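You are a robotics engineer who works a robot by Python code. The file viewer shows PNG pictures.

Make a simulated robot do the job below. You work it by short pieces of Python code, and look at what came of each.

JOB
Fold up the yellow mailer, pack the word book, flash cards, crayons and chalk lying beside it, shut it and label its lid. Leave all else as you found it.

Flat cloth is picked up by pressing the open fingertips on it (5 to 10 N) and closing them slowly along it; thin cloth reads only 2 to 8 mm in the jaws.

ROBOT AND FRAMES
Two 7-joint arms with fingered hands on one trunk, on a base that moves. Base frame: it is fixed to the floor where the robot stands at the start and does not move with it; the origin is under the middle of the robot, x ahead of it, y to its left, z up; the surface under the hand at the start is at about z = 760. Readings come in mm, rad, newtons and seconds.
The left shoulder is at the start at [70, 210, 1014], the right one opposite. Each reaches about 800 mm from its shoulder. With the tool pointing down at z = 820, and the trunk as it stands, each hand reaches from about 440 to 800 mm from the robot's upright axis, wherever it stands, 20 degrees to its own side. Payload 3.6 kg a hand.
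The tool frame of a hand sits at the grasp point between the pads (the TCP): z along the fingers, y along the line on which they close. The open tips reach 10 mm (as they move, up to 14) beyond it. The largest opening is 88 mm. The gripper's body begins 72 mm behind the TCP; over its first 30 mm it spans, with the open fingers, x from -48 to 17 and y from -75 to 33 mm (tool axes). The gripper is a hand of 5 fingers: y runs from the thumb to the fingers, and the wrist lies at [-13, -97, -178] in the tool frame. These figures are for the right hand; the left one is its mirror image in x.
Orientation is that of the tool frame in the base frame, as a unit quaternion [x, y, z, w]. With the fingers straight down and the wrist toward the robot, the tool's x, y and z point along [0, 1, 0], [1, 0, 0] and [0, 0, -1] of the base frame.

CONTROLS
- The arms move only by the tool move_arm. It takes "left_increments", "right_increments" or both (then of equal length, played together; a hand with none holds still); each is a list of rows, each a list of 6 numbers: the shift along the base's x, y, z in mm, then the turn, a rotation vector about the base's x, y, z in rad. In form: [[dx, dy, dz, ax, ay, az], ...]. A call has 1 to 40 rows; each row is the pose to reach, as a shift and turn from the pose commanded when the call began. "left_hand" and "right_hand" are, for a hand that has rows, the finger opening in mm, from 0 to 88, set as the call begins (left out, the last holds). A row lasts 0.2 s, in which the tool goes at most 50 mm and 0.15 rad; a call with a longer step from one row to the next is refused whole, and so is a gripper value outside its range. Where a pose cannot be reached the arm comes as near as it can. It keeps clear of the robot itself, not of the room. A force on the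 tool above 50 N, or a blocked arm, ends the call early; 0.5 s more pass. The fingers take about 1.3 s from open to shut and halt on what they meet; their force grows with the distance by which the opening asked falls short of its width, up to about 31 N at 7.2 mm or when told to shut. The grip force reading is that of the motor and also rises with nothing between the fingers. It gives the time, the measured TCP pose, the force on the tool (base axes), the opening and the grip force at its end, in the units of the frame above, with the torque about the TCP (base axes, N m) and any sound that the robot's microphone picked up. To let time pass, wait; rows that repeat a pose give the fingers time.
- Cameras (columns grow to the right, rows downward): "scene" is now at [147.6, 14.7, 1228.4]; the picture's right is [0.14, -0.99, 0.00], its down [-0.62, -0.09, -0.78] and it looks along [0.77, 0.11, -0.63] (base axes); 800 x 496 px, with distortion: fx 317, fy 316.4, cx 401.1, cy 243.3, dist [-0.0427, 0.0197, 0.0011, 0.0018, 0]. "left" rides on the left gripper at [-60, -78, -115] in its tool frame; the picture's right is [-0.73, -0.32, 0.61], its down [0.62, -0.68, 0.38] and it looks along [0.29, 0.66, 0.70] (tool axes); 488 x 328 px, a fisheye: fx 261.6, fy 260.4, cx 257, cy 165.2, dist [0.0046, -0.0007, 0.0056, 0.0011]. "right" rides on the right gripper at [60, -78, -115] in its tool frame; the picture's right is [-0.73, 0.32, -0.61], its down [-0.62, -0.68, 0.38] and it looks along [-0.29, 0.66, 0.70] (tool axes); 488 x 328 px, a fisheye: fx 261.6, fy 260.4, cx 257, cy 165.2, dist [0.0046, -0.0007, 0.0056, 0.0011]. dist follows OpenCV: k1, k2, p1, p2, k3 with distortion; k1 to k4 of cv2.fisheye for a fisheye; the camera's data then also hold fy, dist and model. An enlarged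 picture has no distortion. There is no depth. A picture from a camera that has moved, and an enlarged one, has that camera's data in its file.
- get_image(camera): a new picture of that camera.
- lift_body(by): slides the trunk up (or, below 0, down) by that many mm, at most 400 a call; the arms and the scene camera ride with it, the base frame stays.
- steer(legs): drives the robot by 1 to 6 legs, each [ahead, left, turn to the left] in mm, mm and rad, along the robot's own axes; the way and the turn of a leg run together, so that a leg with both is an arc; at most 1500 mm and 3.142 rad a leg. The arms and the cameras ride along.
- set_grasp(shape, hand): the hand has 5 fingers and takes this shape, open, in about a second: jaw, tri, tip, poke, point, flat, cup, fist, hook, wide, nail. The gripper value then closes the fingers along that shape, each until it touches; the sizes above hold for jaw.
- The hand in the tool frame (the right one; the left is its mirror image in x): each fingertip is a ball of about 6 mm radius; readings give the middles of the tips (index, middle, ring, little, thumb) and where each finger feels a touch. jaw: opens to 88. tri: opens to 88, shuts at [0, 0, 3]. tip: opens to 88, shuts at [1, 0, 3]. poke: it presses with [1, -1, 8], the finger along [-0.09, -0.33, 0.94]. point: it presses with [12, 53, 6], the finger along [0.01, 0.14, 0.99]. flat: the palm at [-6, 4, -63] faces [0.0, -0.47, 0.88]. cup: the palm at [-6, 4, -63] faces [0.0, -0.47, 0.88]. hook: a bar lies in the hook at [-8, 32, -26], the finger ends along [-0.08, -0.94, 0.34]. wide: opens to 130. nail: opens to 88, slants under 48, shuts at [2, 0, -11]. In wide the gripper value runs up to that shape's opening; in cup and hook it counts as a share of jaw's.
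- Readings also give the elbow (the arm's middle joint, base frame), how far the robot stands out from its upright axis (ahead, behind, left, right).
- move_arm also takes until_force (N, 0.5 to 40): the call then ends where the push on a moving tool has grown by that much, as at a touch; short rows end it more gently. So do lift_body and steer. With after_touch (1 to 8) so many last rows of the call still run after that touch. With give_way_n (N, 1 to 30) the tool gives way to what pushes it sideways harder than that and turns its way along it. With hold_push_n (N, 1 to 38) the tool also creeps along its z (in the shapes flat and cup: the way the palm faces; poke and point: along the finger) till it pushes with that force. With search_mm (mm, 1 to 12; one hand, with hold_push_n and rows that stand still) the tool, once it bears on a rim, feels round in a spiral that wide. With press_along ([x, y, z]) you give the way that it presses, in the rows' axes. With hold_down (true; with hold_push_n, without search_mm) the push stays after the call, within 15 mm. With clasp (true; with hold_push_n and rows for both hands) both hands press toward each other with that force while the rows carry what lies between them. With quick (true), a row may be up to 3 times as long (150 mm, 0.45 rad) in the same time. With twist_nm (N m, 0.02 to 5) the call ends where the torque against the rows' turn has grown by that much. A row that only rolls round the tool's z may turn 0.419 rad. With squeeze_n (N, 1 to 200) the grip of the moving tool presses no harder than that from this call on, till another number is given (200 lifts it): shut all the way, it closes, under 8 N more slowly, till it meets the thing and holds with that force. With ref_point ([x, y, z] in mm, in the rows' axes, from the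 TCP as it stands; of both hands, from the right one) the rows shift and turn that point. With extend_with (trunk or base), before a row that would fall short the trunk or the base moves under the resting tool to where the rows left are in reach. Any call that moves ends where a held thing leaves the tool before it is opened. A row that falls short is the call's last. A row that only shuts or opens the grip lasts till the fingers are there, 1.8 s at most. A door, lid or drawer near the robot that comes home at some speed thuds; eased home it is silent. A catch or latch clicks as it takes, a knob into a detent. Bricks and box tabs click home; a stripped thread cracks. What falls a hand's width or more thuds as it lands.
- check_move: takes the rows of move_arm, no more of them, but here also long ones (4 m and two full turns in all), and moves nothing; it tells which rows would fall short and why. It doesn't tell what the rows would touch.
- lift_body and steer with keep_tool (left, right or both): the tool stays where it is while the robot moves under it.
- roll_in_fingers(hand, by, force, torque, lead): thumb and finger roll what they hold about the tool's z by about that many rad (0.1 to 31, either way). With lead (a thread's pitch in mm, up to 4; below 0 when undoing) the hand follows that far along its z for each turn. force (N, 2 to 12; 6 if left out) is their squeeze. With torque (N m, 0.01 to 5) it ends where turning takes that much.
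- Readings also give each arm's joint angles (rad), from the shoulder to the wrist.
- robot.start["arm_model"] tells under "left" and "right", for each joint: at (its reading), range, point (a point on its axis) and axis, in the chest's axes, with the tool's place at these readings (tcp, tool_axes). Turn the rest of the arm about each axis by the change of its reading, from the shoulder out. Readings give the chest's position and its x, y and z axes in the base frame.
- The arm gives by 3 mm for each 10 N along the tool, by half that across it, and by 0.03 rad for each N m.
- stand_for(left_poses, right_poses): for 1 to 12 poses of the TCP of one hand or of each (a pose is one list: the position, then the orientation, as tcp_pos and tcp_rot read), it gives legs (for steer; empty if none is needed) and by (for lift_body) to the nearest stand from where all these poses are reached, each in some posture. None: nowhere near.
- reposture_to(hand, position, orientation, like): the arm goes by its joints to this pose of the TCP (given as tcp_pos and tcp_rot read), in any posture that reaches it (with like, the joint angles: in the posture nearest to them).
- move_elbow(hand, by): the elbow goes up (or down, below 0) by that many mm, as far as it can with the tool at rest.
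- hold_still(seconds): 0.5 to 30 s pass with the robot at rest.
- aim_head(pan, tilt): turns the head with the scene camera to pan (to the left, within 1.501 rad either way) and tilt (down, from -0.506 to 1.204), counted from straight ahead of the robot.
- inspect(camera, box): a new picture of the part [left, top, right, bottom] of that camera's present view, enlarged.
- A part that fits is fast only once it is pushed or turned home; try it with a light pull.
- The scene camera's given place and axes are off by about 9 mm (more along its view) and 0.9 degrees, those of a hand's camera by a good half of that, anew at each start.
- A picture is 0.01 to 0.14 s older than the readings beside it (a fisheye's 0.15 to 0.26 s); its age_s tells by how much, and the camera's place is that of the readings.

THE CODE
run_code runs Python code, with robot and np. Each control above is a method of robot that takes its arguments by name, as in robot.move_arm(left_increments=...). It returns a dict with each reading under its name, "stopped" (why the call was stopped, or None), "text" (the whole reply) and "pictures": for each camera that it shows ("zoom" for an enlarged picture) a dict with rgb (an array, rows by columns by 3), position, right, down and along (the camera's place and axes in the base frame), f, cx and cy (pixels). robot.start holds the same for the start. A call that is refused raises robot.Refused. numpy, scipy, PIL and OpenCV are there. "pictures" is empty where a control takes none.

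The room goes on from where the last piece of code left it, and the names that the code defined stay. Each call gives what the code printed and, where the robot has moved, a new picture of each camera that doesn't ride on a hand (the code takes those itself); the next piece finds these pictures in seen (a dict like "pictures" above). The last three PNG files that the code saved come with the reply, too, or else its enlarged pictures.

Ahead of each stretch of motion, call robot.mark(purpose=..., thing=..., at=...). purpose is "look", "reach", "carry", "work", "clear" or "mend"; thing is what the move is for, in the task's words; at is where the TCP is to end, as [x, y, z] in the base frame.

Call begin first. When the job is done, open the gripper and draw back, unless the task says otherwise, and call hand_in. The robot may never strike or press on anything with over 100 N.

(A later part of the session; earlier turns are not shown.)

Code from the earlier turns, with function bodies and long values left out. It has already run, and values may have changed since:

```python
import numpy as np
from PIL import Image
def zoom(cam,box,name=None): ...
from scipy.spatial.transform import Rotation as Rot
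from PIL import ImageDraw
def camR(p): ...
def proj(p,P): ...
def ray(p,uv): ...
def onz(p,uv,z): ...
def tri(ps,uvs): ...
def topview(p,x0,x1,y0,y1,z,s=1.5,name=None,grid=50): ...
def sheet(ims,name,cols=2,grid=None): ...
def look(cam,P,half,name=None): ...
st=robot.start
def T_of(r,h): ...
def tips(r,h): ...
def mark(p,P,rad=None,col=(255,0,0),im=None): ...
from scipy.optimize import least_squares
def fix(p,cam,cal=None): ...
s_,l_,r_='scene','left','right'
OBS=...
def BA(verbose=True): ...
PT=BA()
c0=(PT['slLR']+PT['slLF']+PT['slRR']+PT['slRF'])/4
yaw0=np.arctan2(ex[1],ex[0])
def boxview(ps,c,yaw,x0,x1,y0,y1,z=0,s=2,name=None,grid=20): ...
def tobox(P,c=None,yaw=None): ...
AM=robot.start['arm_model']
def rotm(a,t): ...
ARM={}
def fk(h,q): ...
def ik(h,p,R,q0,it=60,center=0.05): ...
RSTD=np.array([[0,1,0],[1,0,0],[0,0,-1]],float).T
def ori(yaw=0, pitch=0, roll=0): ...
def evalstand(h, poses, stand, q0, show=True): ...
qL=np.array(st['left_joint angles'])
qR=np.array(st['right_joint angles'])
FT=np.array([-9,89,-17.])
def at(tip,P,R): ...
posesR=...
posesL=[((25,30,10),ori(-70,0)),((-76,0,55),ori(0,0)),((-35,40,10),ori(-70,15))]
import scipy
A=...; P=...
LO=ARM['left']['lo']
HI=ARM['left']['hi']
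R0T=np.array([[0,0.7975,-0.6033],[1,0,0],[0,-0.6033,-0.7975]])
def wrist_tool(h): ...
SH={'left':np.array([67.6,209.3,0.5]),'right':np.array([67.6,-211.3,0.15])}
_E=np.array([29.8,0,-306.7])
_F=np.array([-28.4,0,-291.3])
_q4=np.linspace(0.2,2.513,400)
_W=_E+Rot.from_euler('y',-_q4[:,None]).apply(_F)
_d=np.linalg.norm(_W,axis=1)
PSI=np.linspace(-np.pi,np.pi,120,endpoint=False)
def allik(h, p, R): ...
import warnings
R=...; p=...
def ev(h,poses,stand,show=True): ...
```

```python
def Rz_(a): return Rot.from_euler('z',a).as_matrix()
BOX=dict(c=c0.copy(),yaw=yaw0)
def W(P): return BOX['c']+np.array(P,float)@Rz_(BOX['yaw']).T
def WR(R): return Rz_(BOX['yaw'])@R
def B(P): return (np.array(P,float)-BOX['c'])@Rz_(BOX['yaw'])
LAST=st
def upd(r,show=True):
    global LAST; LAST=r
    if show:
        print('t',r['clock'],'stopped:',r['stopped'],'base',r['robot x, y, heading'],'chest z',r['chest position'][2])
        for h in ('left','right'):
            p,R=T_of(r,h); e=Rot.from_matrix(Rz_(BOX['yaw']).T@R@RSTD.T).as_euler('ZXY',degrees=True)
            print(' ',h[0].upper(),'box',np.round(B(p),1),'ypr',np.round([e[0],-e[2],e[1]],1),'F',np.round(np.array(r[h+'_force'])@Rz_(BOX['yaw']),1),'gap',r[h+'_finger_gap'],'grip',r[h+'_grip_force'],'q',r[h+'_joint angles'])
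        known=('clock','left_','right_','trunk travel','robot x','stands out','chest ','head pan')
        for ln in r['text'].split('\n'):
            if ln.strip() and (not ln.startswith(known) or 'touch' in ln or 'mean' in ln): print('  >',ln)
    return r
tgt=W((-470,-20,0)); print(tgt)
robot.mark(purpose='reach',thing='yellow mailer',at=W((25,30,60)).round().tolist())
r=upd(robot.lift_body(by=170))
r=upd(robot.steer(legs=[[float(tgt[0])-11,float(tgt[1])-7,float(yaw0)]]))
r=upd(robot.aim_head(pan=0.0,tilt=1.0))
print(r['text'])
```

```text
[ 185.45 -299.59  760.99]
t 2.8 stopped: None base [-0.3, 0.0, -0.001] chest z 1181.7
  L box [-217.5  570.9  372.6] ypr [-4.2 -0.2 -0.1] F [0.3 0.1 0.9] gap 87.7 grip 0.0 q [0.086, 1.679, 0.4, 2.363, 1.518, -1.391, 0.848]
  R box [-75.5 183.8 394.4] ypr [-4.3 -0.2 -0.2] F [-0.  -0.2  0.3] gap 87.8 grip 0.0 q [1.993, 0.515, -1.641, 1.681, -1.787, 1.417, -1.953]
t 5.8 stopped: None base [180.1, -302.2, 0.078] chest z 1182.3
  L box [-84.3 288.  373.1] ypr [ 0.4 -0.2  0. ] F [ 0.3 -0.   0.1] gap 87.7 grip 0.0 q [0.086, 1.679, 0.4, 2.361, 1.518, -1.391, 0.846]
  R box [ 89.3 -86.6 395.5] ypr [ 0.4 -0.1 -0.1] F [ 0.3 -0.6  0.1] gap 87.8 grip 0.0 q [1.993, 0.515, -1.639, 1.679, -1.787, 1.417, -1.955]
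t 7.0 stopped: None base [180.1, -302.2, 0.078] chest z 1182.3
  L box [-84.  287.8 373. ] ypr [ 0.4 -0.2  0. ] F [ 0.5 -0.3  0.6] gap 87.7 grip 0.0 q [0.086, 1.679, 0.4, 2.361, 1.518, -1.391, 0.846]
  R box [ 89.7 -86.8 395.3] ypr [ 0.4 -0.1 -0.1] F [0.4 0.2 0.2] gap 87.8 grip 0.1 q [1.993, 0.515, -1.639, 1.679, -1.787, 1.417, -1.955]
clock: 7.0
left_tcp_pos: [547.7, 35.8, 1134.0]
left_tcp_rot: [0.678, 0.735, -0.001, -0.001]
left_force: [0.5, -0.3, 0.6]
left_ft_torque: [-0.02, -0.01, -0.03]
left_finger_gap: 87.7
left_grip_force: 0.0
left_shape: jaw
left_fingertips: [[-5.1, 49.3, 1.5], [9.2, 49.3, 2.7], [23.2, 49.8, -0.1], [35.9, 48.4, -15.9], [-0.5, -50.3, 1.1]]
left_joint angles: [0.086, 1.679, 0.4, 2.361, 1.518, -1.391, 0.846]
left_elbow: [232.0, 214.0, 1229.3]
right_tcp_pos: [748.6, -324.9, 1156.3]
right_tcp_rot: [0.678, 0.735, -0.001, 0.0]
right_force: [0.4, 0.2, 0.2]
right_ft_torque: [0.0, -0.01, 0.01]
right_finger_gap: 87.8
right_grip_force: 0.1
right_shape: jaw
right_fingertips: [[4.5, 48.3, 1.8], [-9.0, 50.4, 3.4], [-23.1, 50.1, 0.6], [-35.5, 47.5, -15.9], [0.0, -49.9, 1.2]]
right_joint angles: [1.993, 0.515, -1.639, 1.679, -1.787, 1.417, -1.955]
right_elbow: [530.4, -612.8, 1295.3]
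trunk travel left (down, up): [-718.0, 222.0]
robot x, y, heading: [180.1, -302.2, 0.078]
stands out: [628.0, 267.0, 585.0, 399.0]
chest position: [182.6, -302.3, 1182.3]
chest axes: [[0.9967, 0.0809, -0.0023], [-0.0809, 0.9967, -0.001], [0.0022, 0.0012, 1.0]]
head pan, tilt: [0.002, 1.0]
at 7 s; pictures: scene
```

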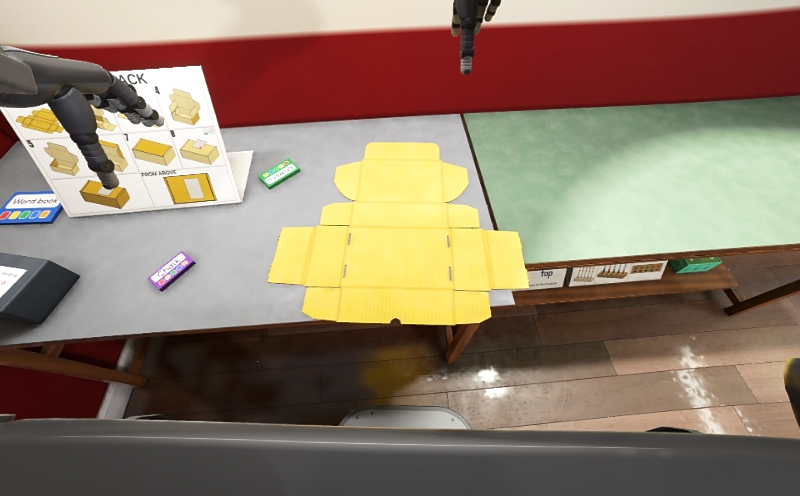

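```python
S1=seen['scene']
C1=zoom('scene',[255,195,405,330]); C2=zoom('scene',[395,195,545,330]); C3=zoom('scene',[135,140,315,295])
allp=np.array([PT[n] for n in PT])
for c,n in ((C1,'a.png'),(C2,'b.png'),(C3,'c.png')): mark(fix(c,s_),allp).save(n)
for c in (C1,C2,C3):
    uv=proj(fix(c,s_),allp); print({n:tuple(np.round(u,1).tolist()) for n,u in zip(PT,uv) if 0<u[0]<800 and 0<u[1]<499})
```

```text
{'fBR': (55.9, 16.9), 'liR': (229.3, 118.1), 'liF': (173.3, 320.6), 'slLR': (474.8, 163.2), 'slLF': (459.2, 279.6), 'earLR': (377.2, 43.5), 'earLF': (299.2, 428.6)}
{'slRR': (318.3, 170.3), 'slRF': (325.6, 288.4), 'riR': (575.8, 133.2)}
{'ch_or': (274.3, 395.0), 'ch_bl': (255.7, 409.9), 'ch_red': (199.1, 455.6), 'cr_or': (536.1, 115.2), 'cr_red': (601.2, 78.3), 'pTL': (269.1, 126.2), 'pTR': (315.1, 123.4), 'pBR': (338.7, 186.5), 'pBL': (293.4, 190.9), 'fBR': (443.1, 194.7), 'liR': (592.0, 281.5), 'liF': (543.9, 455.4), 'slLF': (789.3, 420.2), 'earLR': (719.0, 217.5), 'wingL': (760.9, 91.6)}
at 7 s; pictures: a.png, b.png, c.png
```

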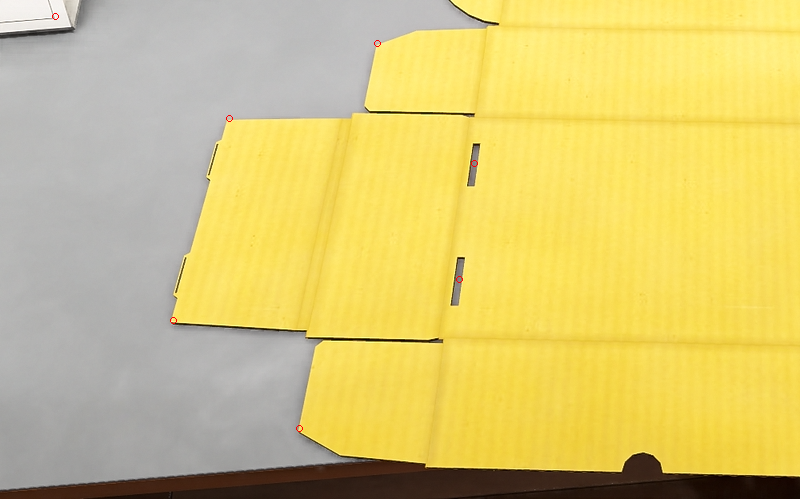

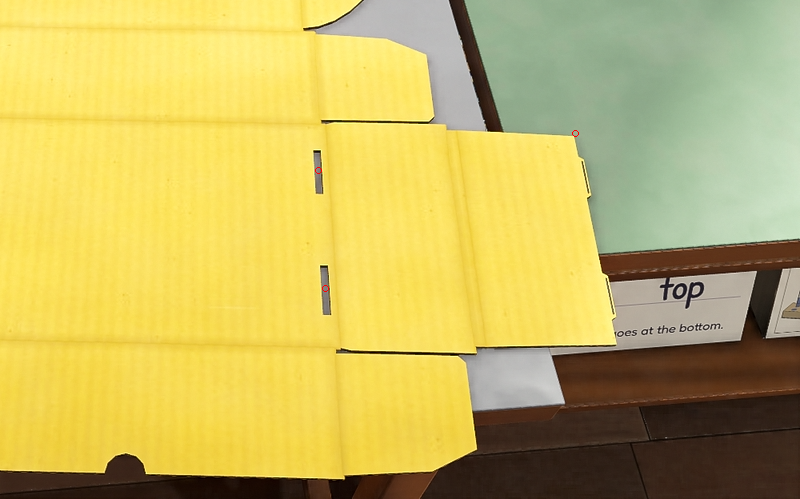

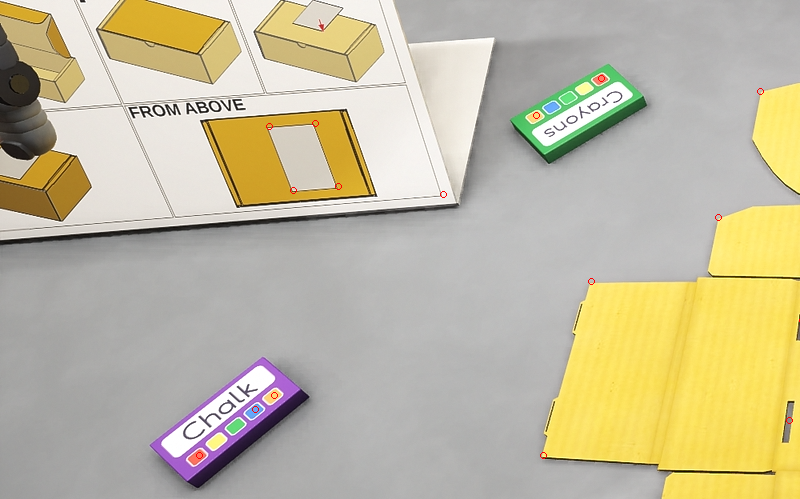

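```python
for n,c,uv in [('slLR',C1,(473.5,164.5)),('slLF',C1,(458,281.5)),('liR',C1,(228,119)),('liF',C1,(172,321.5)),('earLR',C1,(376,44.5)),('earLF',C1,(298,430)),('slRR',C2,(318,172)),('slRF',C2,(325.5,290)),('riR',C2,(575,136)),('ch_or',C3,(273,396)),('ch_bl',C3,(254,411)),('ch_red',C3,(197,457)),('cr_or',C3,(535,116)),('cr_red',C3,(600,79)),('pTL',C3,(268,127)),('pBR',C3,(338,187))]:
    OBS[n].append((s_,c,uv))
PT=BA(False)
c0=(PT['slLR']+PT['slLF']+PT['slRR']+PT['slRF'])/4
ey=(PT['slLR']+PT['slLF']-PT['slRR']-PT['slRF']); yaw0=np.arctan2(-ey[0],ey[1]); BOX=dict(c=c0.copy(),yaw=yaw0); print(BOX)
for n in ('slLR','slRF','liR','liF','riR','earLR','ch_or','cr_or'): print(n,B(PT[n]))
robot.mark(purpose='reach',thing='front wall of the mailer',at=W((-230,-110,20)).round().tolist())
r=upd(robot.set_grasp(shape='flat',hand='right'))
print(r['right_fingertips'])
pr=robot.get_image(camera='right')['pictures']['right']
mark(fix(pr,r_),tips(r,'right'),6).resize((976,656)).save('a.png')
```

```text
scene [-1.95  4.44  2.03  5.71 15.82 11.34] [0.85 1.76 0.81 3.54 1.46 1.05]
left [ 0.12 -0.21  4.71  6.15 -4.3   0.14] [0.82 0.82 1.37 2.9  3.24 1.49]
right [ -2.38   0.7   -8.3    4.16  -7.88 -11.96] [0.75 0.77 0.9  3.29 2.63 2.01]
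rms 0.4604612596430334 max 2.3726865594812248
{'c': array([ 651.49, -244.8 ,  761.8 ]), 'yaw': np.float64(0.07211017123626888)}
slLR [ 40.55 111.77   0.07]
slRF [ -40.54 -111.74   -0.01]
liR [ 71.53 272.96  -0.29]
liF [-70.46 272.79  -0.49]
riR [  72.57 -274.53   -1.3 ]
earLR [133.8  187.8    0.23]
ch_or [-34.72 464.08   9.7 ]
cr_or [230.36 352.79   9.23]
t 7.9 stopped: None base [180.1, -302.2, 0.078] chest z 1182.3
  L box [-83.2 287.3 372.2] ypr [ 0.5 -0.2  0. ] F [ 0.4  0.2 -0.2] gap 87.7 grip 0.0 q [0.086, 1.679, 0.4, 2.361, 1.518, -1.391, 0.846]
  R box [ 91.1 -86.9 394.5] ypr [ 0.5 -0.1 -0.1] F [ 0.4  0.2 -1.2] gap 0.0 grip 0.1 q [1.993, 0.515, -1.639, 1.679, -1.785, 1.417, -1.955]
[[10.2, 79.8, -19.3], [-9.0, 83.8, -12.3], [-26.9, 78.5, -16.6], [-45.3, 60.2, -26.1], [41.2, 42.1, -36.4]]
at 8 s; pictures: scene, a.png
```

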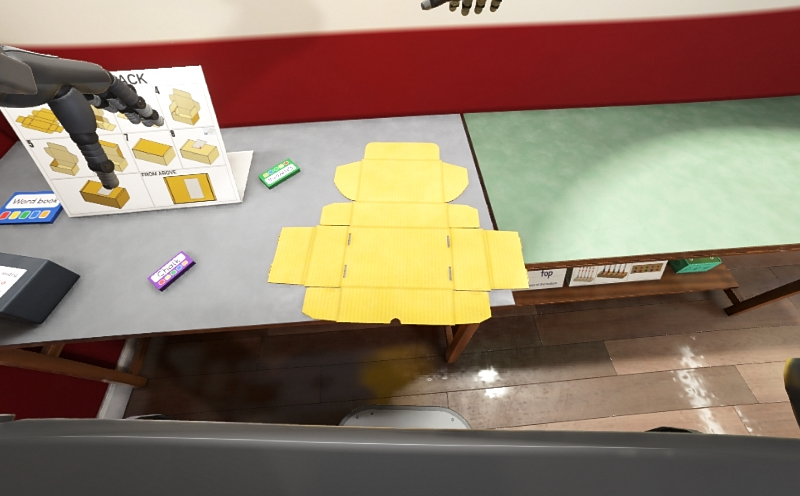

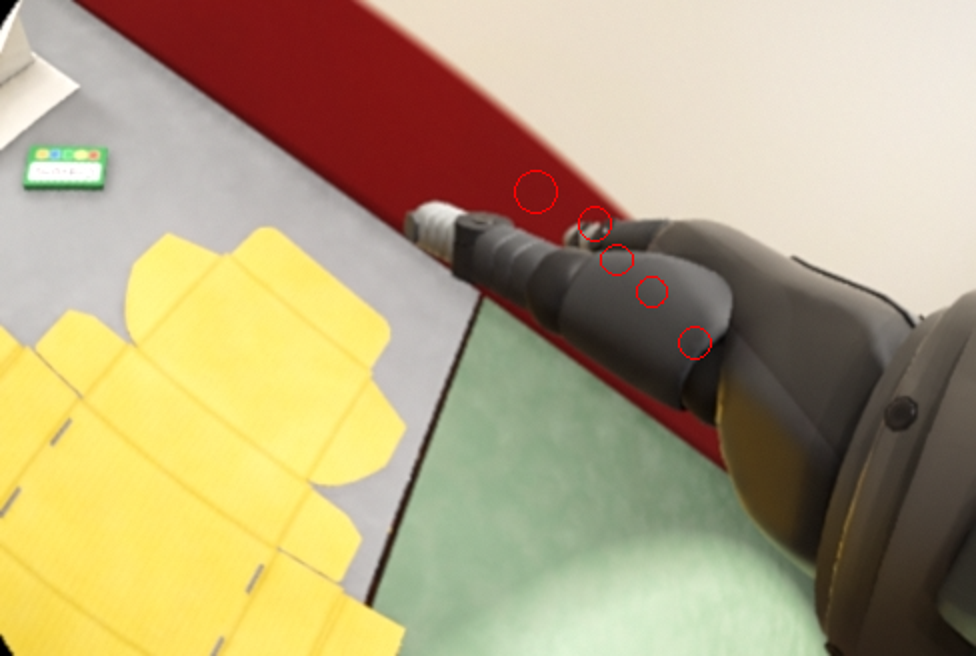

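```python
r=robot.get_image(camera='right'); print(r.keys()); print(r['text'])
pr=r['pictures']['right']
mark(fix(pr,r_),tips(r if 'right_fingertips' in r else LAST,'right'),6).resize((976,656)).save('a.png')
```

```text
dict_keys(['stopped', 'text', 'taken', 'pictures'])
taken
at 8 s; pictures: a.png
```

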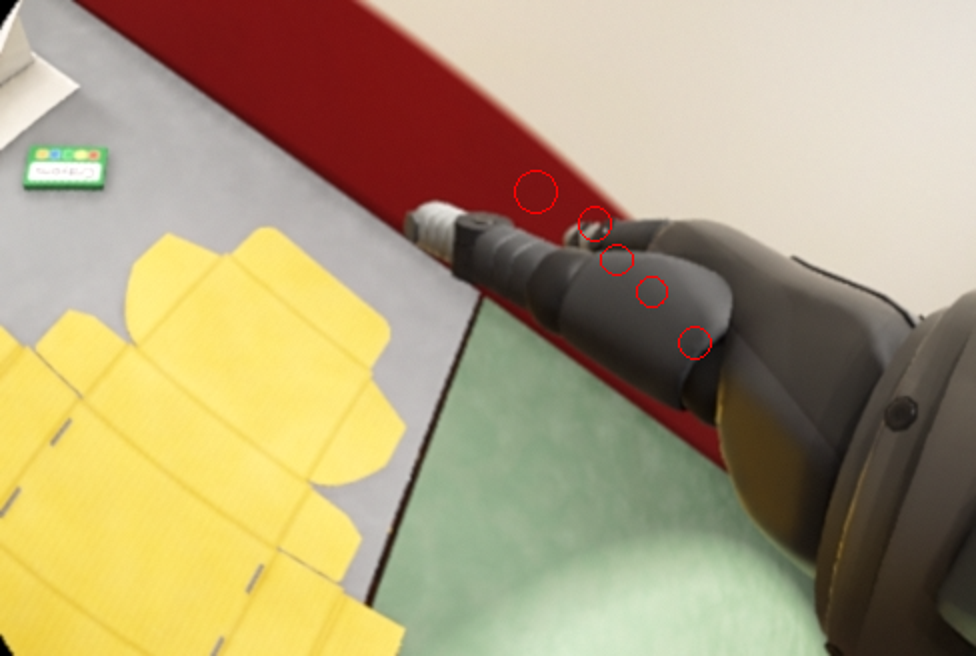

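```python
from scipy.spatial.transform import Slerp
from scipy.ndimage import gaussian_filter1d
def cur(h,box=True):
    p,R=T_of(LAST,h)
    return (B(p),Rz_(BOX['yaw']).T@R) if box else (p,R)
def mkpath(start,wps,v=40,w=0.12,smooth=0.8):
    # wps: (p,R) or (p,R,v). returns dense samples, 20 per row
    P=[np.array(start[0],float)]; Q=[Rot.from_matrix(start[1]).as_quat()]; pa,Ra=start[0],start[1]
    for wp in wps:
        pb,Rb=np.array(wp[0],float),(Ra if wp[1] is None else wp[1]); vv=wp[2] if len(wp)>2 else v
        rv=Rot.from_matrix(Rb@Ra.T).as_rotvec(); n=max(1,int(round(20*max(np.linalg.norm(pb-pa)/vv,np.linalg.norm(rv)/w))))
        for t in np.arange(1,n+1)/n:
            P.append(pa+(pb-pa)*t); q=(Rot.from_rotvec(rv*t)*Rot.from_matrix(Ra)).as_quat(); Q.append(q if q@Q[-1]>0 else -q)
        pa,Ra=pb,Rb
    X=np.c_[np.array(P),np.array(Q)]
    if smooth>0:
        pad=int(20*smooth*1.5); X=np.r_[np.tile(X[0],(pad,1)),X,np.tile(X[-1],(pad,1))]
        X=gaussian_filter1d(X,20*smooth/1.5,axis=0,mode='nearest',truncate=2.2)
    return X
def sample(X,n):
    idx=np.linspace(0,len(X)-1,n+1)[1:]; Y=np.array([np.interp(idx,np.arange(len(X)),X[:,k]) for k in range(7)]).T
    return [(y[:3],Rot.from_quat(y[3:]).as_matrix()) for y in Y]
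def plan(left=None,right=None,v=40,w=0.12,smooth=0.8,hold=0):
    Xs={h:mkpath(cur(h),wp,v,w,smooth) for h,wp in (('left',left),('right',right)) if wp}
    n=max(1,int(np.ceil(max(len(X) for X in Xs.values())/20))); out={}
    for h,X in Xs.items(): s=sample(X,n); out[h]=s+[s[-1]]*hold
    return out
def rows(h,poses):
    p0,R0=cur(h); Rb=Rz_(BOX['yaw'])
    return [np.r_[Rb@(p-p0),Rb@Rot.from_matrix(R@R0.T).as_rotvec()].round(4).tolist() for p,R in poses]
def chk(pl):
    r=robot.check_move(**{h+'_increments':rows(h,ps) for h,ps in pl.items()}); print(len(list(pl.values())[0]),'rows:',r['text']); return r
def run(pl,show=True,**kw):
    return upd(robot.move_arm(**{h+'_increments':rows(h,ps) for h,ps in pl.items()},**kw),show)
def go(left=None,right=None,v=40,w=0.12,smooth=0.8,hold=0,show=True,**kw):
    return run(plan(left,right,v,w,smooth,hold),show,**kw)
def stand():
    c=B(LAST['chest position']); ax=np.array(LAST['chest axes'][0])
    return (c[0],c[1],np.degrees(np.arctan2(ax[1],ax[0])-BOX['yaw']),c[2])
def MK(purpose,thing,P): robot.mark(purpose=purpose,thing=thing,at=W(P).round().tolist())
print(stand())
FT=np.array([-9,84,-13.])
def arcF(th,r=62,d=8,v=-70):
    t=np.radians(th); return np.array([-76.5-r*np.cos(t)-d*np.sin(t),v,-1.5+r*np.sin(t)-d*np.cos(t)])
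for yaw,pit in ((20,0),(35,0),(35,15),(50,10)):
    print(yaw,pit); Rf=ori(yaw,pit)
    ev('right',[at(FT,(-175,-85,60),Rf),at(FT,(-170,-85,-24),Rf)]+[at(FT,arcF(t),Rf) for t in (0,45,90,125)],stand())
ev('left',[((25,30,10),ori(y,0)) for y in (-45,-70,-90)],stand())
```

```text
(np.float64(-471.7161123425742), np.float64(-23.574546184488337), np.float64(0.508794166587476), np.float64(420.49958293144175))
20 0
    [-257. -105.   47.] out of reach
    [-252. -105.  -37.] | - m0.22 psi -42 [-42..56] | + m0.14 psi 20 [-21..56]
    [-221.  -90.  -22.] | - m0.22 psi -33 [-33..63] | + m0.04 psi 14 [-3..36]
    [-208.  -90.   24.] | - m0.08 psi -27 [-27..32] | + m-0.03 psi 0 []
    [-167.  -90.   48.] | - m0.08 psi -15 [-15..119] | + m-0.10 psi 128 []
    [-130.  -90.   41.] | - m0.18 psi 110 [-12..126] | + m-0.08 psi 119 []
35 0
    [-249. -126.   47.] out of reach
    [-244. -126.  -37.] | - m0.21 psi -24 [-24..104] | + m0.07 psi 99 [68..104]
    [-212. -111.  -22.] | - m0.21 psi -18 [-18..110] | + m-0.06 psi 113 []
    [-200. -111.   24.] | - m0.08 psi -15 [-15..113] | + m-0.14 psi -15 []
    [-158. -111.   48.] | - m0.09 psi 20 [-3..119] | + m-0.06 psi 38 []
    [-121. -111.   41.] | - m0.21 psi 47 [2..122] | + m0.03 psi 50 [38..63]
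35 15
    [-244. -122.   26.] | - m0.05 psi -21 [-21..101] | + m0.05 psi -21 [-21..101]
    [-239. -122.  -58.] | - m0.37 psi 9 [-21..108] | + m0.37 psi 45 [-21..108]
    [-207. -107.  -44.] | - m0.35 psi -21 [-21..110] | + m0.35 psi 59 [-21..110]
    [-195. -107.    2.] | - m0.19 psi -18 [-18..110] | + m0.19 psi -18 [-18..110]
    [-153. -107.   26.] | - m0.18 psi -12 [-12..117] | + m0.18 psi 104 [-12..117]
    [-116. -107.   20.] | - m0.27 psi -9 [-9..119] | + m0.14 psi -9 [-9..119]
50 10
    [-234. -141.   33.] | - m0.03 psi 2 [2..119] | + m0.03 psi 2 [2..119]
    [-229. -141.  -51.] | - m0.34 psi 2 [2..128] | + m0.34 psi 2 [2..128]
    [-197. -126.  -37.] | - m0.33 psi -3 [-3..122] | + m0.33 psi -3 [-3..122]
    [-185. -126.    9.] | - m0.19 psi -3 [-3..119] | + m0.19 psi -3 [-3..119]
    [-143. -126.   33.] | - m0.21 psi 14 [-3..122] | + m0.21 psi 14 [-3..122]
    [-106. -126.   26.] | - m0.32 psi 27 [-3..126] | + m0.32 psi 27 [-3..126]
    [25 30 10] | - m0.79 psi 92 [2..128] | + m0.49 psi 92 [2..128]
    [25 30 10] | - m0.84 psi 92 [14..128] | + m0.41 psi 56 [14..128]
    [25 30 10] | - m0.74 psi 99 [32..128] | + m0.74 psi 99 [32..128]
at 8 s; pictures: none, as the robot has not moved
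```

```python
def chestT():
    c=np.array(LAST['chest position']); A=np.array(LAST['chest axes']).T; return c,A
def tochest(p,R):
    c,A=chestT(); return A.T@(W(p)-c),A.T@WR(R)
def fkbox(h,q):
    c,A=chestT(); p,R,P,_=fk(h,q); return B(A@p+c),Rz_(BOX['yaw']).T@A@R,B(P@A.T+c)
def solq(h,p,R,psi,b=0):
    Q,M,E=allik(h,*tochest(p,R)); k=np.abs(PSI-np.radians(psi)).argmin(); return Q[k,b],M[k,b]
FR=np.array([-27,78.5,-16.6]); Rf=ori(45,10)
pre=at(FR,(-172,-95,45),Rf)
ev('right',[pre],stand())
qR=np.array(LAST['right_joint angles'])
for psi in (30,55,75):
    q,m=solq('right',*pre,psi); print(psi,q,m)
q,m=solq('right',*pre,55)
for t in np.linspace(0,1,11):
    p,R,P=fkbox('right',qR+(q-qR)*t); print(round(t,1),np.round(p),np.round(p+R@FR),'elbow',np.round(P[3]),'wrist',np.round(P[5]))
RLh=ori(-75,0)
plL=plan(left=[((-10,110,130),ori(-60,0)),((25,30,35),RLh)],v=45,w=0.13)
chk(plL)
```

```text
[-244. -129.   15.] | - m0.07 psi -6 [-6..117] | + m0.07 psi -6 [-6..117]
30 [-0.77  0.54 -0.29  2.44  0.36 -0.74 -0.28] 0.06957752182169674
55 [-0.55  0.89 -0.61  2.44  0.01 -0.67  0.33] 0.06957752182169674
75 [-0.06  1.11 -1.17  2.44 -0.31 -0.72  0.88] 0.06957752182169674
0.0 [ 88. -88. 396.] [ 167. -114.  413.] elbow [-144. -358.  534.] wrist [  -9. -101.  574.]
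0.1 [ 35. -18. 321.] [112. -46. 300.] elbow [-129. -368.  468.] wrist [  -3. -106.  500.]
0.2 [-22.  34. 292.] [ 35.  12. 233.] elbow [-131. -379.  401.] wrist [ -10. -113.  431.]
0.3 [-60.  62. 293.] [-40.  55. 211.] elbow [-149. -389.  339.] wrist [ -28. -124.  367.]
0.4 [-70.  65. 300.] [-93.  80. 219.] elbow [-181. -400.  284.] wrist [ -56. -137.  311.]
0.5 [-61.  47. 291.] [-116.   85.  239.] elbow [-225. -411.  241.] wrist [ -92. -151.  264.]
0.6 [-49.  15. 256.] [-113.   70.  247.] elbow [-277. -422.  210.] wrist [-134. -167.  225.]
0.7 [-54. -24. 196.] [-99.  39. 230.] elbow [-333. -432.  195.] wrist [-180. -183.  197.]
0.8 [-87. -64. 126.] [-93.  -3. 184.] elbow [-389. -443.  194.] wrist [-229. -199.  178.]
0.9 [-152.  -99.   60.] [-113.  -49.  117.] elbow [-442. -453.  207.] wrist [-277. -214.  171.]
1.0 [-243. -129.   16.] [-171.  -95.   46.] elbow [-487. -463.  232.] wrist [-324. -227.  173.]
14 rows: left hand would fall short: row 11, 12, 13, 14 (row 11: joint 1, 2 at its end (1 is at the shoulder); short by 29.0 mm and 0.052 rad; another posture of the arm reaches the last pose; with extend_with the robot looks for a place from which the rows are in reach)
left fingertips at the last pose, as now bent (base frame): [[685.0, -263.0, 796.0], [698.0, -259.0, 795.0], [712.0, -255.0, 798.0], [723.0, -249.0, 814.0], [657.0, -168.0, 797.0]]
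at 8 s; pictures: scene
```

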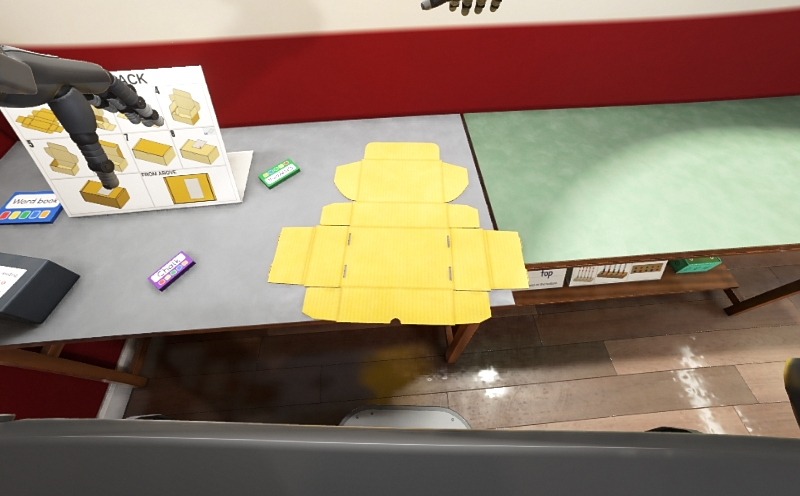

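```python
def repo(h,p,R,psi,b=0,dry=False,tip=(0,0,0)):
    q,m=solq(h,p,R,psi,b); q0=np.array(LAST[h+'_joint angles'])
    if dry:
        print(q,m)
        for t in np.linspace(0,1,9):
            pp,RR,P=fkbox(h,q0+(q-q0)*t); print(round(t,2),np.round(pp+RR@np.array(tip)),'elbow',np.round(P[3]),'wrist',np.round(P[5]))
        return
    return upd(robot.reposture_to(hand=h,position=W(p).tolist(),orientation=Rot.from_matrix(WR(R)).as_quat().tolist(),like=q.tolist()))
MK('reach','front wall of the mailer',pre[0])
r=repo('right',*pre,50)
print(r['right_fingertips'],r['stands out'])
repo('left',(25,35,70),RLh,60,dry=True)
```

```text
t 11.9 stopped: None base [180.1, -302.2, 0.078] chest z 1181.7
  L box [-83.6 285.2 373.1] ypr [ 0.5 -0.2  0. ] F [ 0.2 -0.5  0.6] gap 87.7 grip 0.1 q [0.08, 1.686, 0.398, 2.356, 1.52, -1.382, 0.845]
  R box [-243.7 -128.1   15.2] ypr [45.  10.  -0.1] F [-0.3 -0.2  0.4] gap 80.3 grip 0.0 q [-0.593, 0.843, -0.555, 2.447, 0.054, -0.674, 0.244]
[[9.2, 81.2, -21.2], [-9.8, 89.4, -15.5], [-28.0, 82.5, -20.0], [-45.8, 64.2, -30.1], [33.4, 47.8, -39.6]] [457.0, 267.0, 584.0, 503.0]
[ 0.79  0.56 -1.01  1.61  1.26 -1.09 -0.55] 0.32443356283755964
0.0 [-85. 286. 374.] elbow [-386.  490.  469.] wrist [-182.  297.  552.]
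0.12 [-65. 301. 342.] elbow [-381.  493.  424.] wrist [-156.  333.  521.]
0.25 [-45. 303. 302.] elbow [-369.  489.  380.] wrist [-128.  355.  480.]
0.38 [-24. 290. 257.] elbow [-349.  478.  340.] wrist [-98. 359. 433.]
0.5 [ -5. 259. 211.] elbow [-325.  460.  305.] wrist [-68. 344. 384.]
0.62 [ 11. 215. 168.] elbow [-296.  435.  277.] wrist [-38. 311. 339.]
0.75 [ 22. 159. 129.] elbow [-264.  405.  256.] wrist [-13. 261. 301.]
0.88 [27. 98. 97.] elbow [-233.  370.  244.] wrist [  4. 200. 271.]
1.0 [26. 36. 71.] elbow [-203.  331.  240.] wrist [ 12. 133. 248.]
at 12 s; pictures: scene
```

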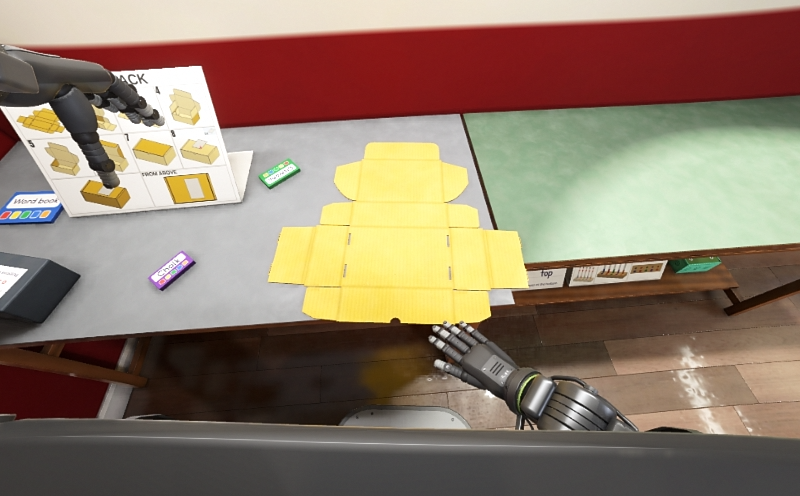

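```python
FLAT=np.array(LAST['right_fingertips'])
MK('reach','floor of the mailer',(25,35,9))
r=repo('left',(25,35,55),RLh,70)
r=go(left=[((25,35,19),RLh)],v=25,smooth=0.4,show=False)
r=go(left=[((25,35,4),RLh)],v=5,smooth=0,until_force=4)
print(B(tips(r,'left')))
Zh=look('scene',W((-200,-150,60)),110,'a.png')
```

```text
t 15.3 stopped: None base [180.1, -302.2, 0.078] chest z 1180.7
  L box [24.3 36.  55.3] ypr [-75.   -0.1  -0.1] F [-0.  -0.3  0.4] gap 87.7 grip 0.0 q [0.857, 0.597, -1.148, 1.595, 1.312, -0.984, -0.541]
  R box [-243.1 -128.9   14.5] ypr [45.1 10.1 -0.1] F [ 0.1 -0.3  0.6] gap 80.3 grip 0.0 q [-0.595, 0.845, -0.553, 2.449, 0.054, -0.675, 0.244]
t 17.9 stopped: stopped in row 4 (left hand): the force on the tool changed by as much as was asked; the commanded pose now lies on the row's line, as far along as the tool got base [180.1, -302.2, 0.078] chest z 1182.3
  L box [24.5 34.4  9.9] ypr [-75.    0.5  -0.1] F [ 0.5 -0.1 -0.3] gap 87.9 grip 0.0 q [0.806, 0.562, -1.182, 1.491, 1.316, -0.892, -0.63]
  R box [-242.9 -128.9   14.3] ypr [45.1  9.9  0. ] F [-0.1  0.1 -0.1] gap 80.3 grip 0.1 q [-0.593, 0.843, -0.555, 2.447, 0.054, -0.674, 0.244]
  > left_touch: [-, [6.9, 51.5, 9.7], -, -, -]
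  > left joints allow a turn about the tool's z of: [1.222, -1.396]
  > stopped in row 4 (left hand): the force on the tool changed by as much as was asked; the commanded pose now lies on the row's line, as far along as the tool got
[[ 32.27 -14.52   8.8 ]
 [ 46.09 -10.84   7.58]
 [ 59.74  -7.68  10.36]
 [ 71.63  -2.92  26.13]
 [ 10.97  82.88   8.4 ]]
at 18 s; pictures: scene, a.png
```

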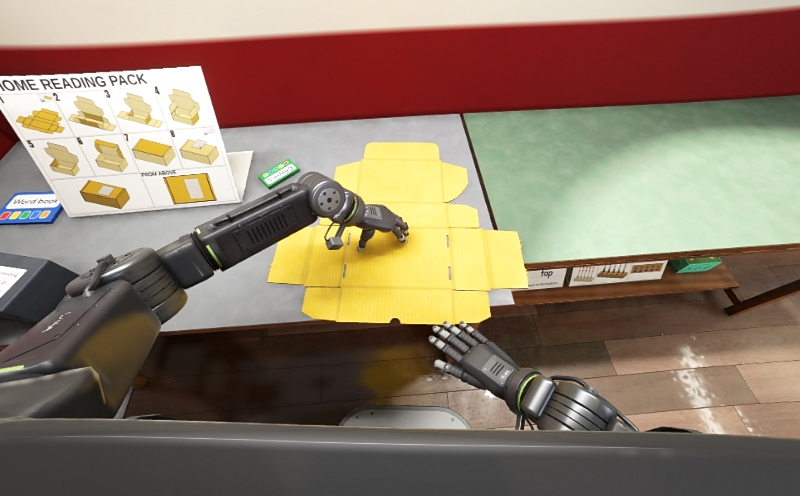

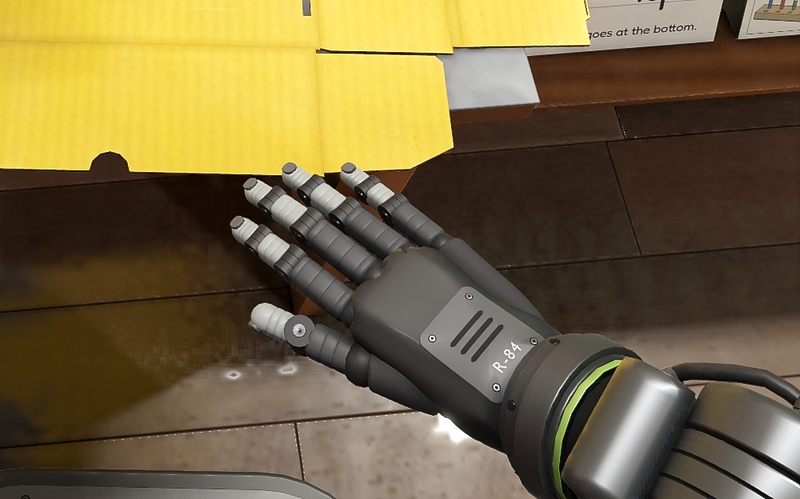

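```python
MK('work','floor of the mailer',(25,35,8))
r=upd(robot.move_arm(left_increments=[[0]*6]*4,hold_push_n=8,hold_down=True))
FR=FLAT[2]
wp=[at(FR,(-170,-76,-28),Rf)+(30,),at(FR,(-138,-70,-28),Rf)+(16,)]+[at(FR,arcF(t,r=61,v=-70),Rf)+(12,) for t in range(0,91,10)]
pl=plan(right=wp,smooth=0.5,hold=3); chk(pl)
print(np.array([p+R@FR for p,R in pl['right']]))
```

```text
t 18.9 stopped: None base [180.1, -302.2, 0.078] chest z 1182.5
  L box [25.4 34.5 10.3] ypr [-75.    0.8  -0. ] F [-1.   2.7  6.8] gap 87.7 grip 0.0 q [0.801, 0.56, -1.18, 1.484, 1.323, -0.885, -0.644]
  R box [-243.3 -128.9   14.5] ypr [45.1 10.1 -0.1] F [-0.1 -0.5  0. ] gap 80.3 grip 0.1 q [-0.592, 0.843, -0.555, 2.445, 0.056, -0.674, 0.244]
  > left_mean force: [-0.63, 0.88, 5.08]
  > left_touch: [-, [7.7, 52.8, 8.9], -, -, -]
  > right_mean force: [-0.07, -0.1, -0.11]
  > left joints allow a turn about the tool's z of: [1.222, -1.396]
19 rows: every row is in reach
right fingertips at the last pose, as now bent (base frame): [[543.0, -297.0, 823.0], [562.0, -303.0, 819.0], [571.0, -321.0, 822.0], [572.0, -347.0, 829.0], [500.0, -308.0, 836.0]]
[[-168.77  -91.69   40.42]
 [-169.27  -85.3    12.52]
 [-169.55  -78.68  -16.12]
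 [-160.6   -74.25  -27.95]
 [-145.35  -71.38  -27.9 ]
 [-137.9   -70.01  -21.68]
 [-137.6   -70.     -9.95]
 [-137.67  -70.      1.8 ]
 [-135.92  -70.     13.38]
 [-132.    -70.     24.41]
 [-126.05  -70.     34.5 ]
 [-118.29  -70.     43.28]
 [-109.01  -70.     50.41]
 [ -98.53  -70.     55.65]
 [ -87.74  -70.     58.78]
 [ -84.5   -70.     59.5 ]
 [ -84.5   -70.     59.5 ]
 [ -84.5   -70.     59.5 ]
 [ -84.5   -70.     59.5 ]]
at 19 s; pictures: scene
```

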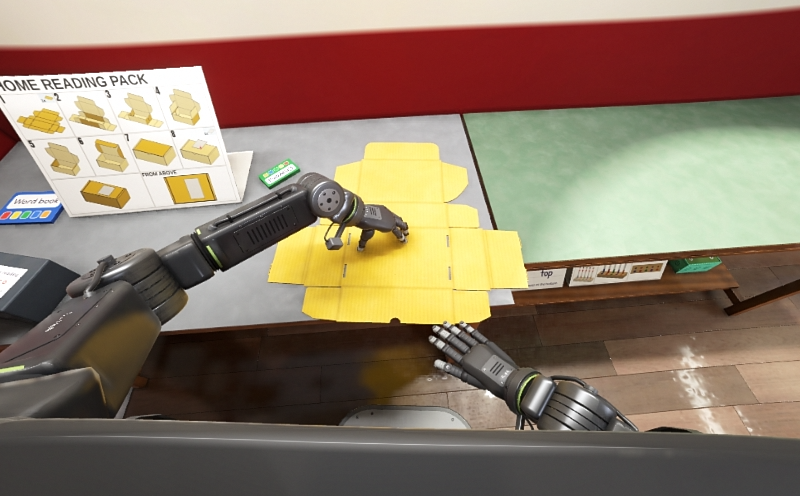

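```python
MK('work','front wall of the mailer',at(FR,arcF(115,r=59),Rf)[0])
wp=[at(FR,(-170,-76,-28),Rf)+(30,),at(FR,(-138,-70,-28),Rf)+(16,)]+[at(FR,arcF(t,r=61-2*t/115,v=-70),Rf)+(12,) for t in np.linspace(0,115,13)]
r=go(right=wp,smooth=0.5,hold=4)
print(B(tips(r,'right')))
Zh=look('scene',W((0,0,30)),150,'a.png')
Image.fromarray(robot.get_image(camera='right')['pictures']['right']['rgb']).resize((976,656)).save('b.png')
```

```text
t 23.9 stopped: None base [180.1, -302.2, 0.078] chest z 1182.5
  L box [25.  34.7 16.4] ypr [-74.5   0.6   0.4] F [ 3.1  0.4 10.2] gap 81.3 grip 0.1 q [0.81, 0.569, -1.176, 1.506, 1.307, -0.894, -0.611]
  R box [-135.  -107.2   20.6] ypr [45.   9.9  0. ] F [-5.5 -2.5 -3.4] gap 80.3 grip 0.0 q [-0.129, 0.726, -0.653, 2.269, 0.349, -0.852, 0.154]
  > left_mean force: [4.3, 1.28, 8.3]
  > left_touch: [-, [5.7, 53.6, 8.5], -, -, [-2.9, -52.3, 5.1]]
  > right_mean force: [-5.3, -3.61, -2.57]
  > right_touch: [-, -, [-31.0, 87.1, -18.0], [-50.1, 70.8, -33.0], -]
  > right joints allow a turn about the tool's z of: [1.222, -4.538]
[[ -87.44  -46.71   55.47]
 [ -67.6   -53.76   51.26]
 [ -61.88  -72.49   53.3 ]
 [ -60.31  -97.78   64.98]
 [-130.06  -55.08   67.85]]
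at 24 s; pictures: scene, a.png, b.png
```

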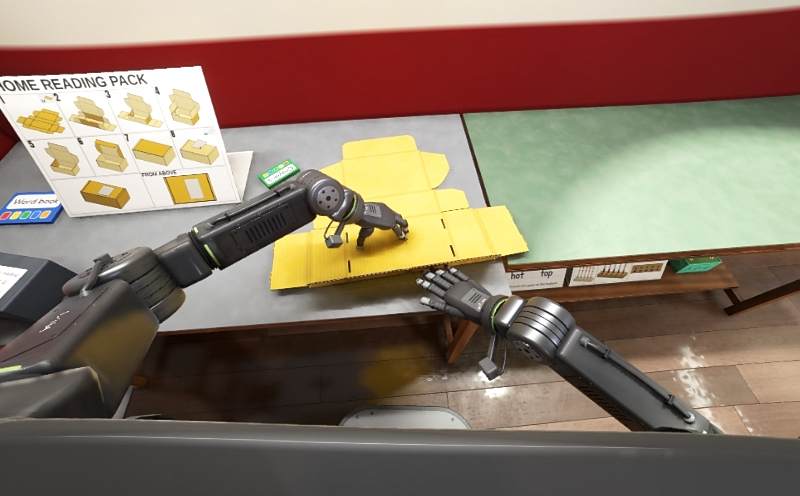

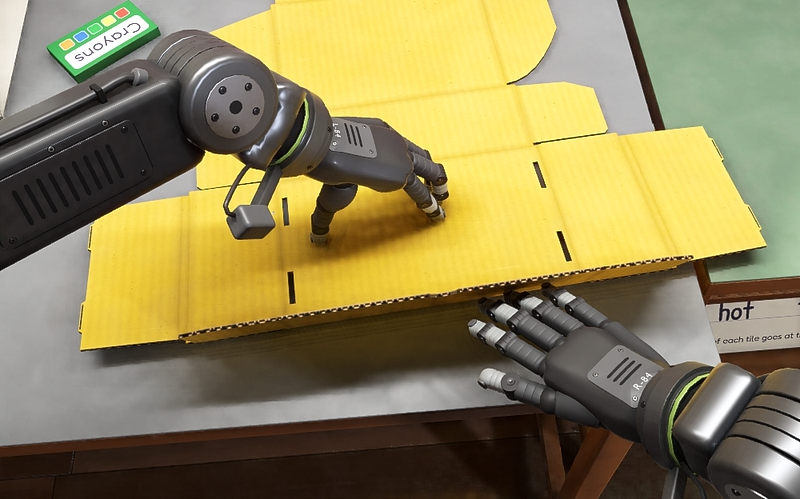

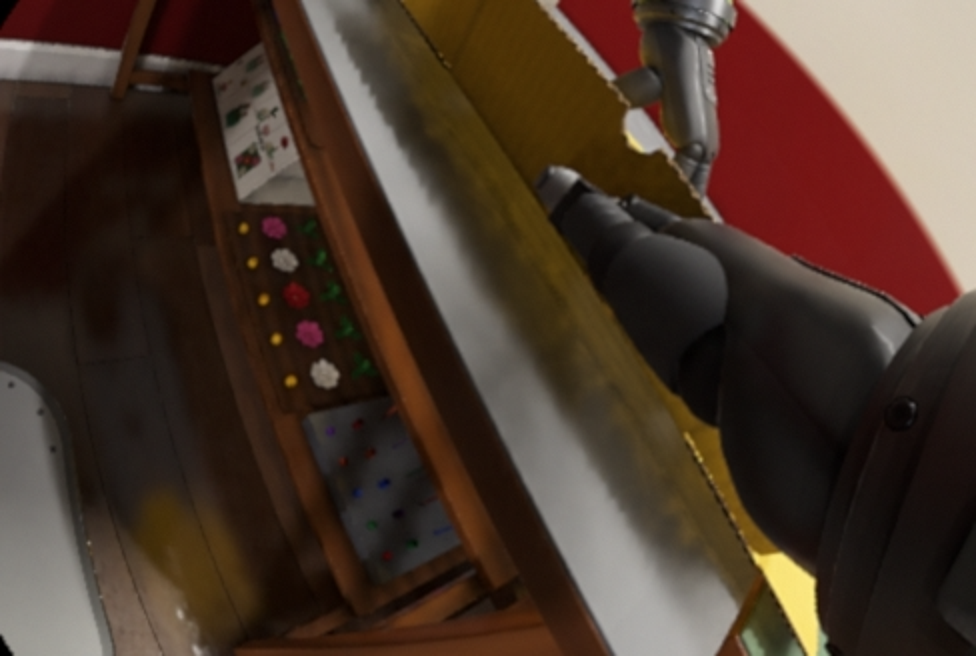

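```python
def hinge(pt,ax,deg):
    R=rotm(np.array(ax,float),np.radians(deg)); T=np.eye(4); T[:3,:3]=R; T[:3,3]=np.array(pt)-R@np.array(pt); return T
ANG0=dict(F=0,K=0,eFL=0,eFR=0,eKL=0,eKR=0,oL=0,oR=0,bL=0,bR=0,iL=0,iR=0,lid=0,tuck=0,wL=0,wR=0)
HZ=-1.5
def frames(a):
    T={'base':np.eye(4)}
    T['F']=hinge((-76.5,0,HZ),(0,1,0),a['F']); T['K']=hinge((76.5,0,HZ),(0,-1,0),a['K'])
    T['lid']=T['K']@hinge((151.7,0,HZ),(0,-1,0),a['lid']); T['tuck']=T['lid']@hinge((301.5,0,HZ),(0,-1,0),a['tuck'])
    for S,s in (('L',1),('R',-1)):
        T['eF'+S]=T['F']@hinge((0,115.5*s,HZ),(s,0,0),a['eF'+S]); T['eK'+S]=T['K']@hinge((0,115.5*s,HZ),(s,0,0),a['eK'+S])
        T['w'+S]=T['lid']@hinge((0,107.5*s,HZ),(s,0,0),a['w'+S])
        T['o'+S]=hinge((0,118.5*s,HZ),(s,0,0),a['o'+S]); T['b'+S]=T['o'+S]@hinge((0,194*s,HZ),(s,0,0),a['b'+S]); T['i'+S]=T['b'+S]@hinge((0,200.5*s,HZ),(s,0,0),a['i'+S])
    return T
POLY={'base':[(-76.5,-118.5),(76.5,-118.5),(76.5,118.5),(-76.5,118.5)],'F':[(-76.5,-116),(-151.5,-116),(-151.5,-10),(-143,-6),(-143,6),(-151.5,10),(-151.5,116),(-76.5,116)],
'K':[(76.5,-116),(151.7,-116),(151.7,116),(76.5,116)],'lid':[(151.7,-107.5),(301.5,-107.5),(301.5,107.5),(151.7,107.5)],
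'tuck':[(301.5,-103),(350,-103),(365,-97),(371.5,-83),(371.5,83),(365,97),(350,103),(301.5,103)]}
for S,s in (('L',1),('R',-1)):
    m=lambda L:[(u,v*s) for u,v in L]
    POLY['eF'+S]=m([(-79.5,116),(-79.5,184),(-83,187.7),(-133.5,187.7),(-146.5,163),(-149.5,116)])
    POLY['eK'+S]=m([(80,116),(80,184),(84,187.7),(134,187.7),(146.7,163),(149.5,116)])
    POLY['w'+S]=m([(155,107.5),(157,120),(163,131),(177,146),(196,161),(217,173.5),(272.5,173.5),(295,107.5)])
    POLY['o'+S]=m([(-78,118.5),(-78,194),(78,194),(78,118.5)]); POLY['b'+S]=m([(-74,194),(-74,200.5),(74,200.5),(74,194)])
    POLY['i'+S]=m([(-74,200.5),(-71,273.2),(71.5,273.2),(74,200.5)])
def bodyT(m):
    T=np.eye(4); T[:3,:3]=Rot.from_euler('ZYX',[m['yaw'],m['pitch'],m['roll']],degrees=True).as_matrix(); T[:3,3]=[m['u'],m['v'],m['w']]; return T
def mp(m,panel,uv,T=None):
    T=frames(m) if T is None else T; uv=np.atleast_2d(np.array(uv,float))
    if uv.shape[1]==2: uv=np.c_[uv,np.zeros(len(uv))]
    return (np.c_[uv,np.ones(len(uv))]@(bodyT(m)@T[panel]).T)[:,:3]
def draw(p,cam,m,name=None,tipsof=()):
    q=fix(p,cam); I=Image.fromarray(p['rgb']); d=ImageDraw.Draw(I); T=frames(m)
    polys=list(POLY.items())+[('base',[(a,b*s),(a,(b+4.5)*s),(a+31,(b+4.5)*s),(a+31,b*s)]) for a in (-56,25) for b in (109.5,) for s in (1,-1)]
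    for k,poly in polys:
        P=W(mp(m,k,poly+[poly[0]],T)); P=np.concatenate([np.linspace(P[i],P[i+1],6) for i in range(len(P)-1)]); uv=proj(q,P)
        if np.isfinite(uv).all(): d.line([tuple(x) for x in uv],fill=(0,60,255),width=1)
    for h in tipsof: mark(q,tips(LAST,h),6,im=I)
    if name: I.save(name)
    return I
def fitm(m,obs,free,extra=None):
    m=dict(m)
    def res(x):
        mm=dict(m); mm.update(zip(free,x)); T=frames(mm); o=[]
        for cam,p,panel,uv,px in obs:
            q=fix(p,cam); P=W(mp(mm,panel,uv,T)); o+=list((proj(q,P)[0]-px)*((P[0]-q['position'])@q['along'])/q['f'])
        if extra: o+=list(extra(mm))
        return np.r_[o,(x-x0)*0.005]
    x0=np.array([m[k] for k in free],float); s=least_squares(res,x0); m.update(zip(free,s.x))
    print({k:round(float(m[k]),1) for k in free},'res mm',np.round(s.fun[:-len(free)],1)); return m
M=dict(ANG0,u=0,v=0,w=0,yaw=0,pitch=0,roll=0)
M.update(F=80,yaw=10)
obs=[(s_,Zh,'base',(40.5,111.75),(285.5,211)),(s_,Zh,'base',(-40.5,111.75),(291,287)),(s_,Zh,'base',(40.5,-111.75),(539,175)),(s_,Zh,'base',(-40.5,-111.75),(564,246)),
(s_,Zh,'iL',(-71,273.2),(80,348)),(s_,Zh,'iR',(-71,-273.2),(766,245)),(s_,Zh,'iR',(71.5,-273.2),(703,126)),(s_,Zh,'eKR',(134,-187.7),(594,88)),(s_,Zh,'F',(-151.5,-10),(463,290)),(s_,Zh,'eFR',(-133.5,-187.7),(693,257))]
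M=fitm(M,obs,['u','v','w','yaw','pitch','roll','F'])
draw(Zh,s_,M,'a.png',('left','right'))
for k in ('base','eKR','wR','tuck','iL','iR'): print(k,mp(M,k,POLY[k]).round(0).tolist())
```

```text
{'u': 24.6, 'v': -2.2, 'w': 11.5, 'yaw': 11.3, 'pitch': 5.8, 'roll': 0.6, 'F': 61.6} res mm [-0.1 -2.1  0.6 -0.8  0.8 -1.6  0.4 -0.2  0.6  1.9  0.5  1.6 -0.6 -1.2 -1.1  2.4 -2.   0.2  1.  -0. ]
base [[-27.0, -133.0, 18.0], [122.0, -103.0, 3.0], [76.0, 129.0, 5.0], [-73.0, 99.0, 20.0]]
eKR [[125.0, -100.0, 2.0], [139.0, -167.0, 2.0], [143.0, -170.0, 1.0], [192.0, -160.0, -4.0], [200.0, -133.0, -5.0], [193.0, -87.0, -5.0]]
wR [[197.0, -77.0, -5.0], [201.0, -89.0, -5.0], [209.0, -99.0, -6.0], [226.0, -111.0, -8.0], [247.0, -122.0, -10.0], [270.0, -130.0, -12.0], [324.0, -119.0, -18.0], [333.0, -50.0, -19.0]]
tuck [[339.0, -44.0, -20.0], [386.0, -35.0, -25.0], [400.0, -26.0, -26.0], [403.0, -11.0, -27.0], [371.0, 152.0, -25.0], [362.0, 164.0, -24.0], [346.0, 167.0, -23.0], [299.0, 158.0, -18.0]]
iL [[-87.0, 180.0, 21.0], [-98.0, 252.0, 21.0], [41.0, 280.0, 7.0], [58.0, 209.0, 6.0]]
iR [[-8.0, -213.0, 17.0], [9.0, -284.0, 16.0], [148.0, -256.0, 2.0], [136.0, -184.0, 2.0]]
at 24 s; pictures: a.png
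```

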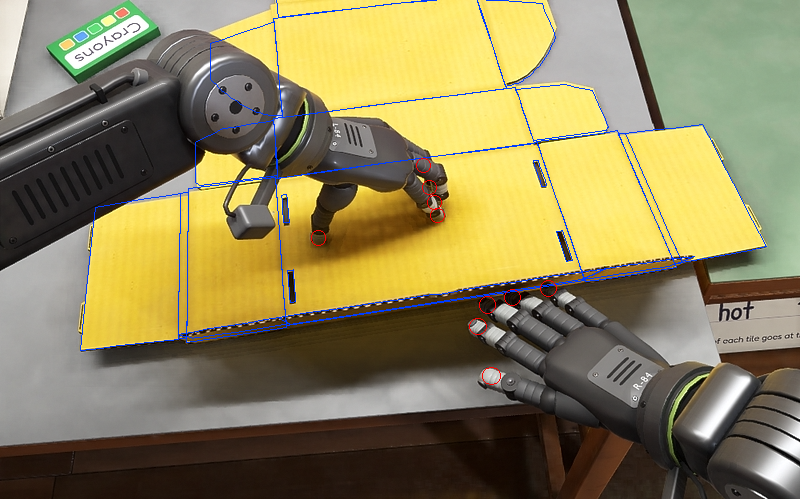

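```python
MK('work','floor of the mailer',(25,35,8))
r=upd(robot.move_arm(left_increments=[[0]*6]*6,hold_push_n=22,hold_down=True))
print(B(tips(r,'left'))); print(B(tips(r,'right')))
Zh=look('scene',W((0,0,30)),150)
M2=dict(M,w=0,pitch=0,roll=0,F=76)
draw(Zh,s_,M2,'a.png',('left','right')); Image.fromarray(Zh['rgb']).save('b.png')
```

```text
t 25.8 stopped: None base [180.1, -302.2, 0.078] chest z 1182.6
  L box [27.4 32.8  9.2] ypr [-74.4   1.3   0.6] F [ 3.8 -0.3 15.9] gap 78.8 grip 0.0 q [0.796, 0.559, -1.175, 1.482, 1.311, -0.873, -0.637]
  R box [-135.1 -104.3   21.1] ypr [45.2  9.8 -0. ] F [-2.9 -0.7 -2.5] gap 80.3 grip 0.2 q [-0.122, 0.724, -0.656, 2.267, 0.354, -0.855, 0.15]
  > left_mean force: [2.61, 1.51, 13.4]
  > left_touch: [-, [5.7, 53.0, 8.9], -, -, [-3.5, -53.0, 7.2]]
  > right_mean force: [-4.25, -1.71, -3.36]
  > right_touch: [-, -, [-30.5, 88.4, -21.5], -, -]
  > left joints allow a turn about the tool's z of: [1.222, -1.396]
[[ 36.51 -16.82   7.86]
 [ 50.18 -12.6    7.7 ]
 [ 63.14  -8.93  10.64]
 [ 74.75  -3.88  26.54]
 [ 15.34  78.92   7.15]]
[[ -87.78  -43.62   55.81]
 [ -67.92  -50.58   51.61]
 [ -60.88  -68.33   56.49]
 [ -62.01  -96.29   61.97]
 [-130.36  -52.14   68.24]]
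at 26 s; pictures: scene, a.png, b.png
```

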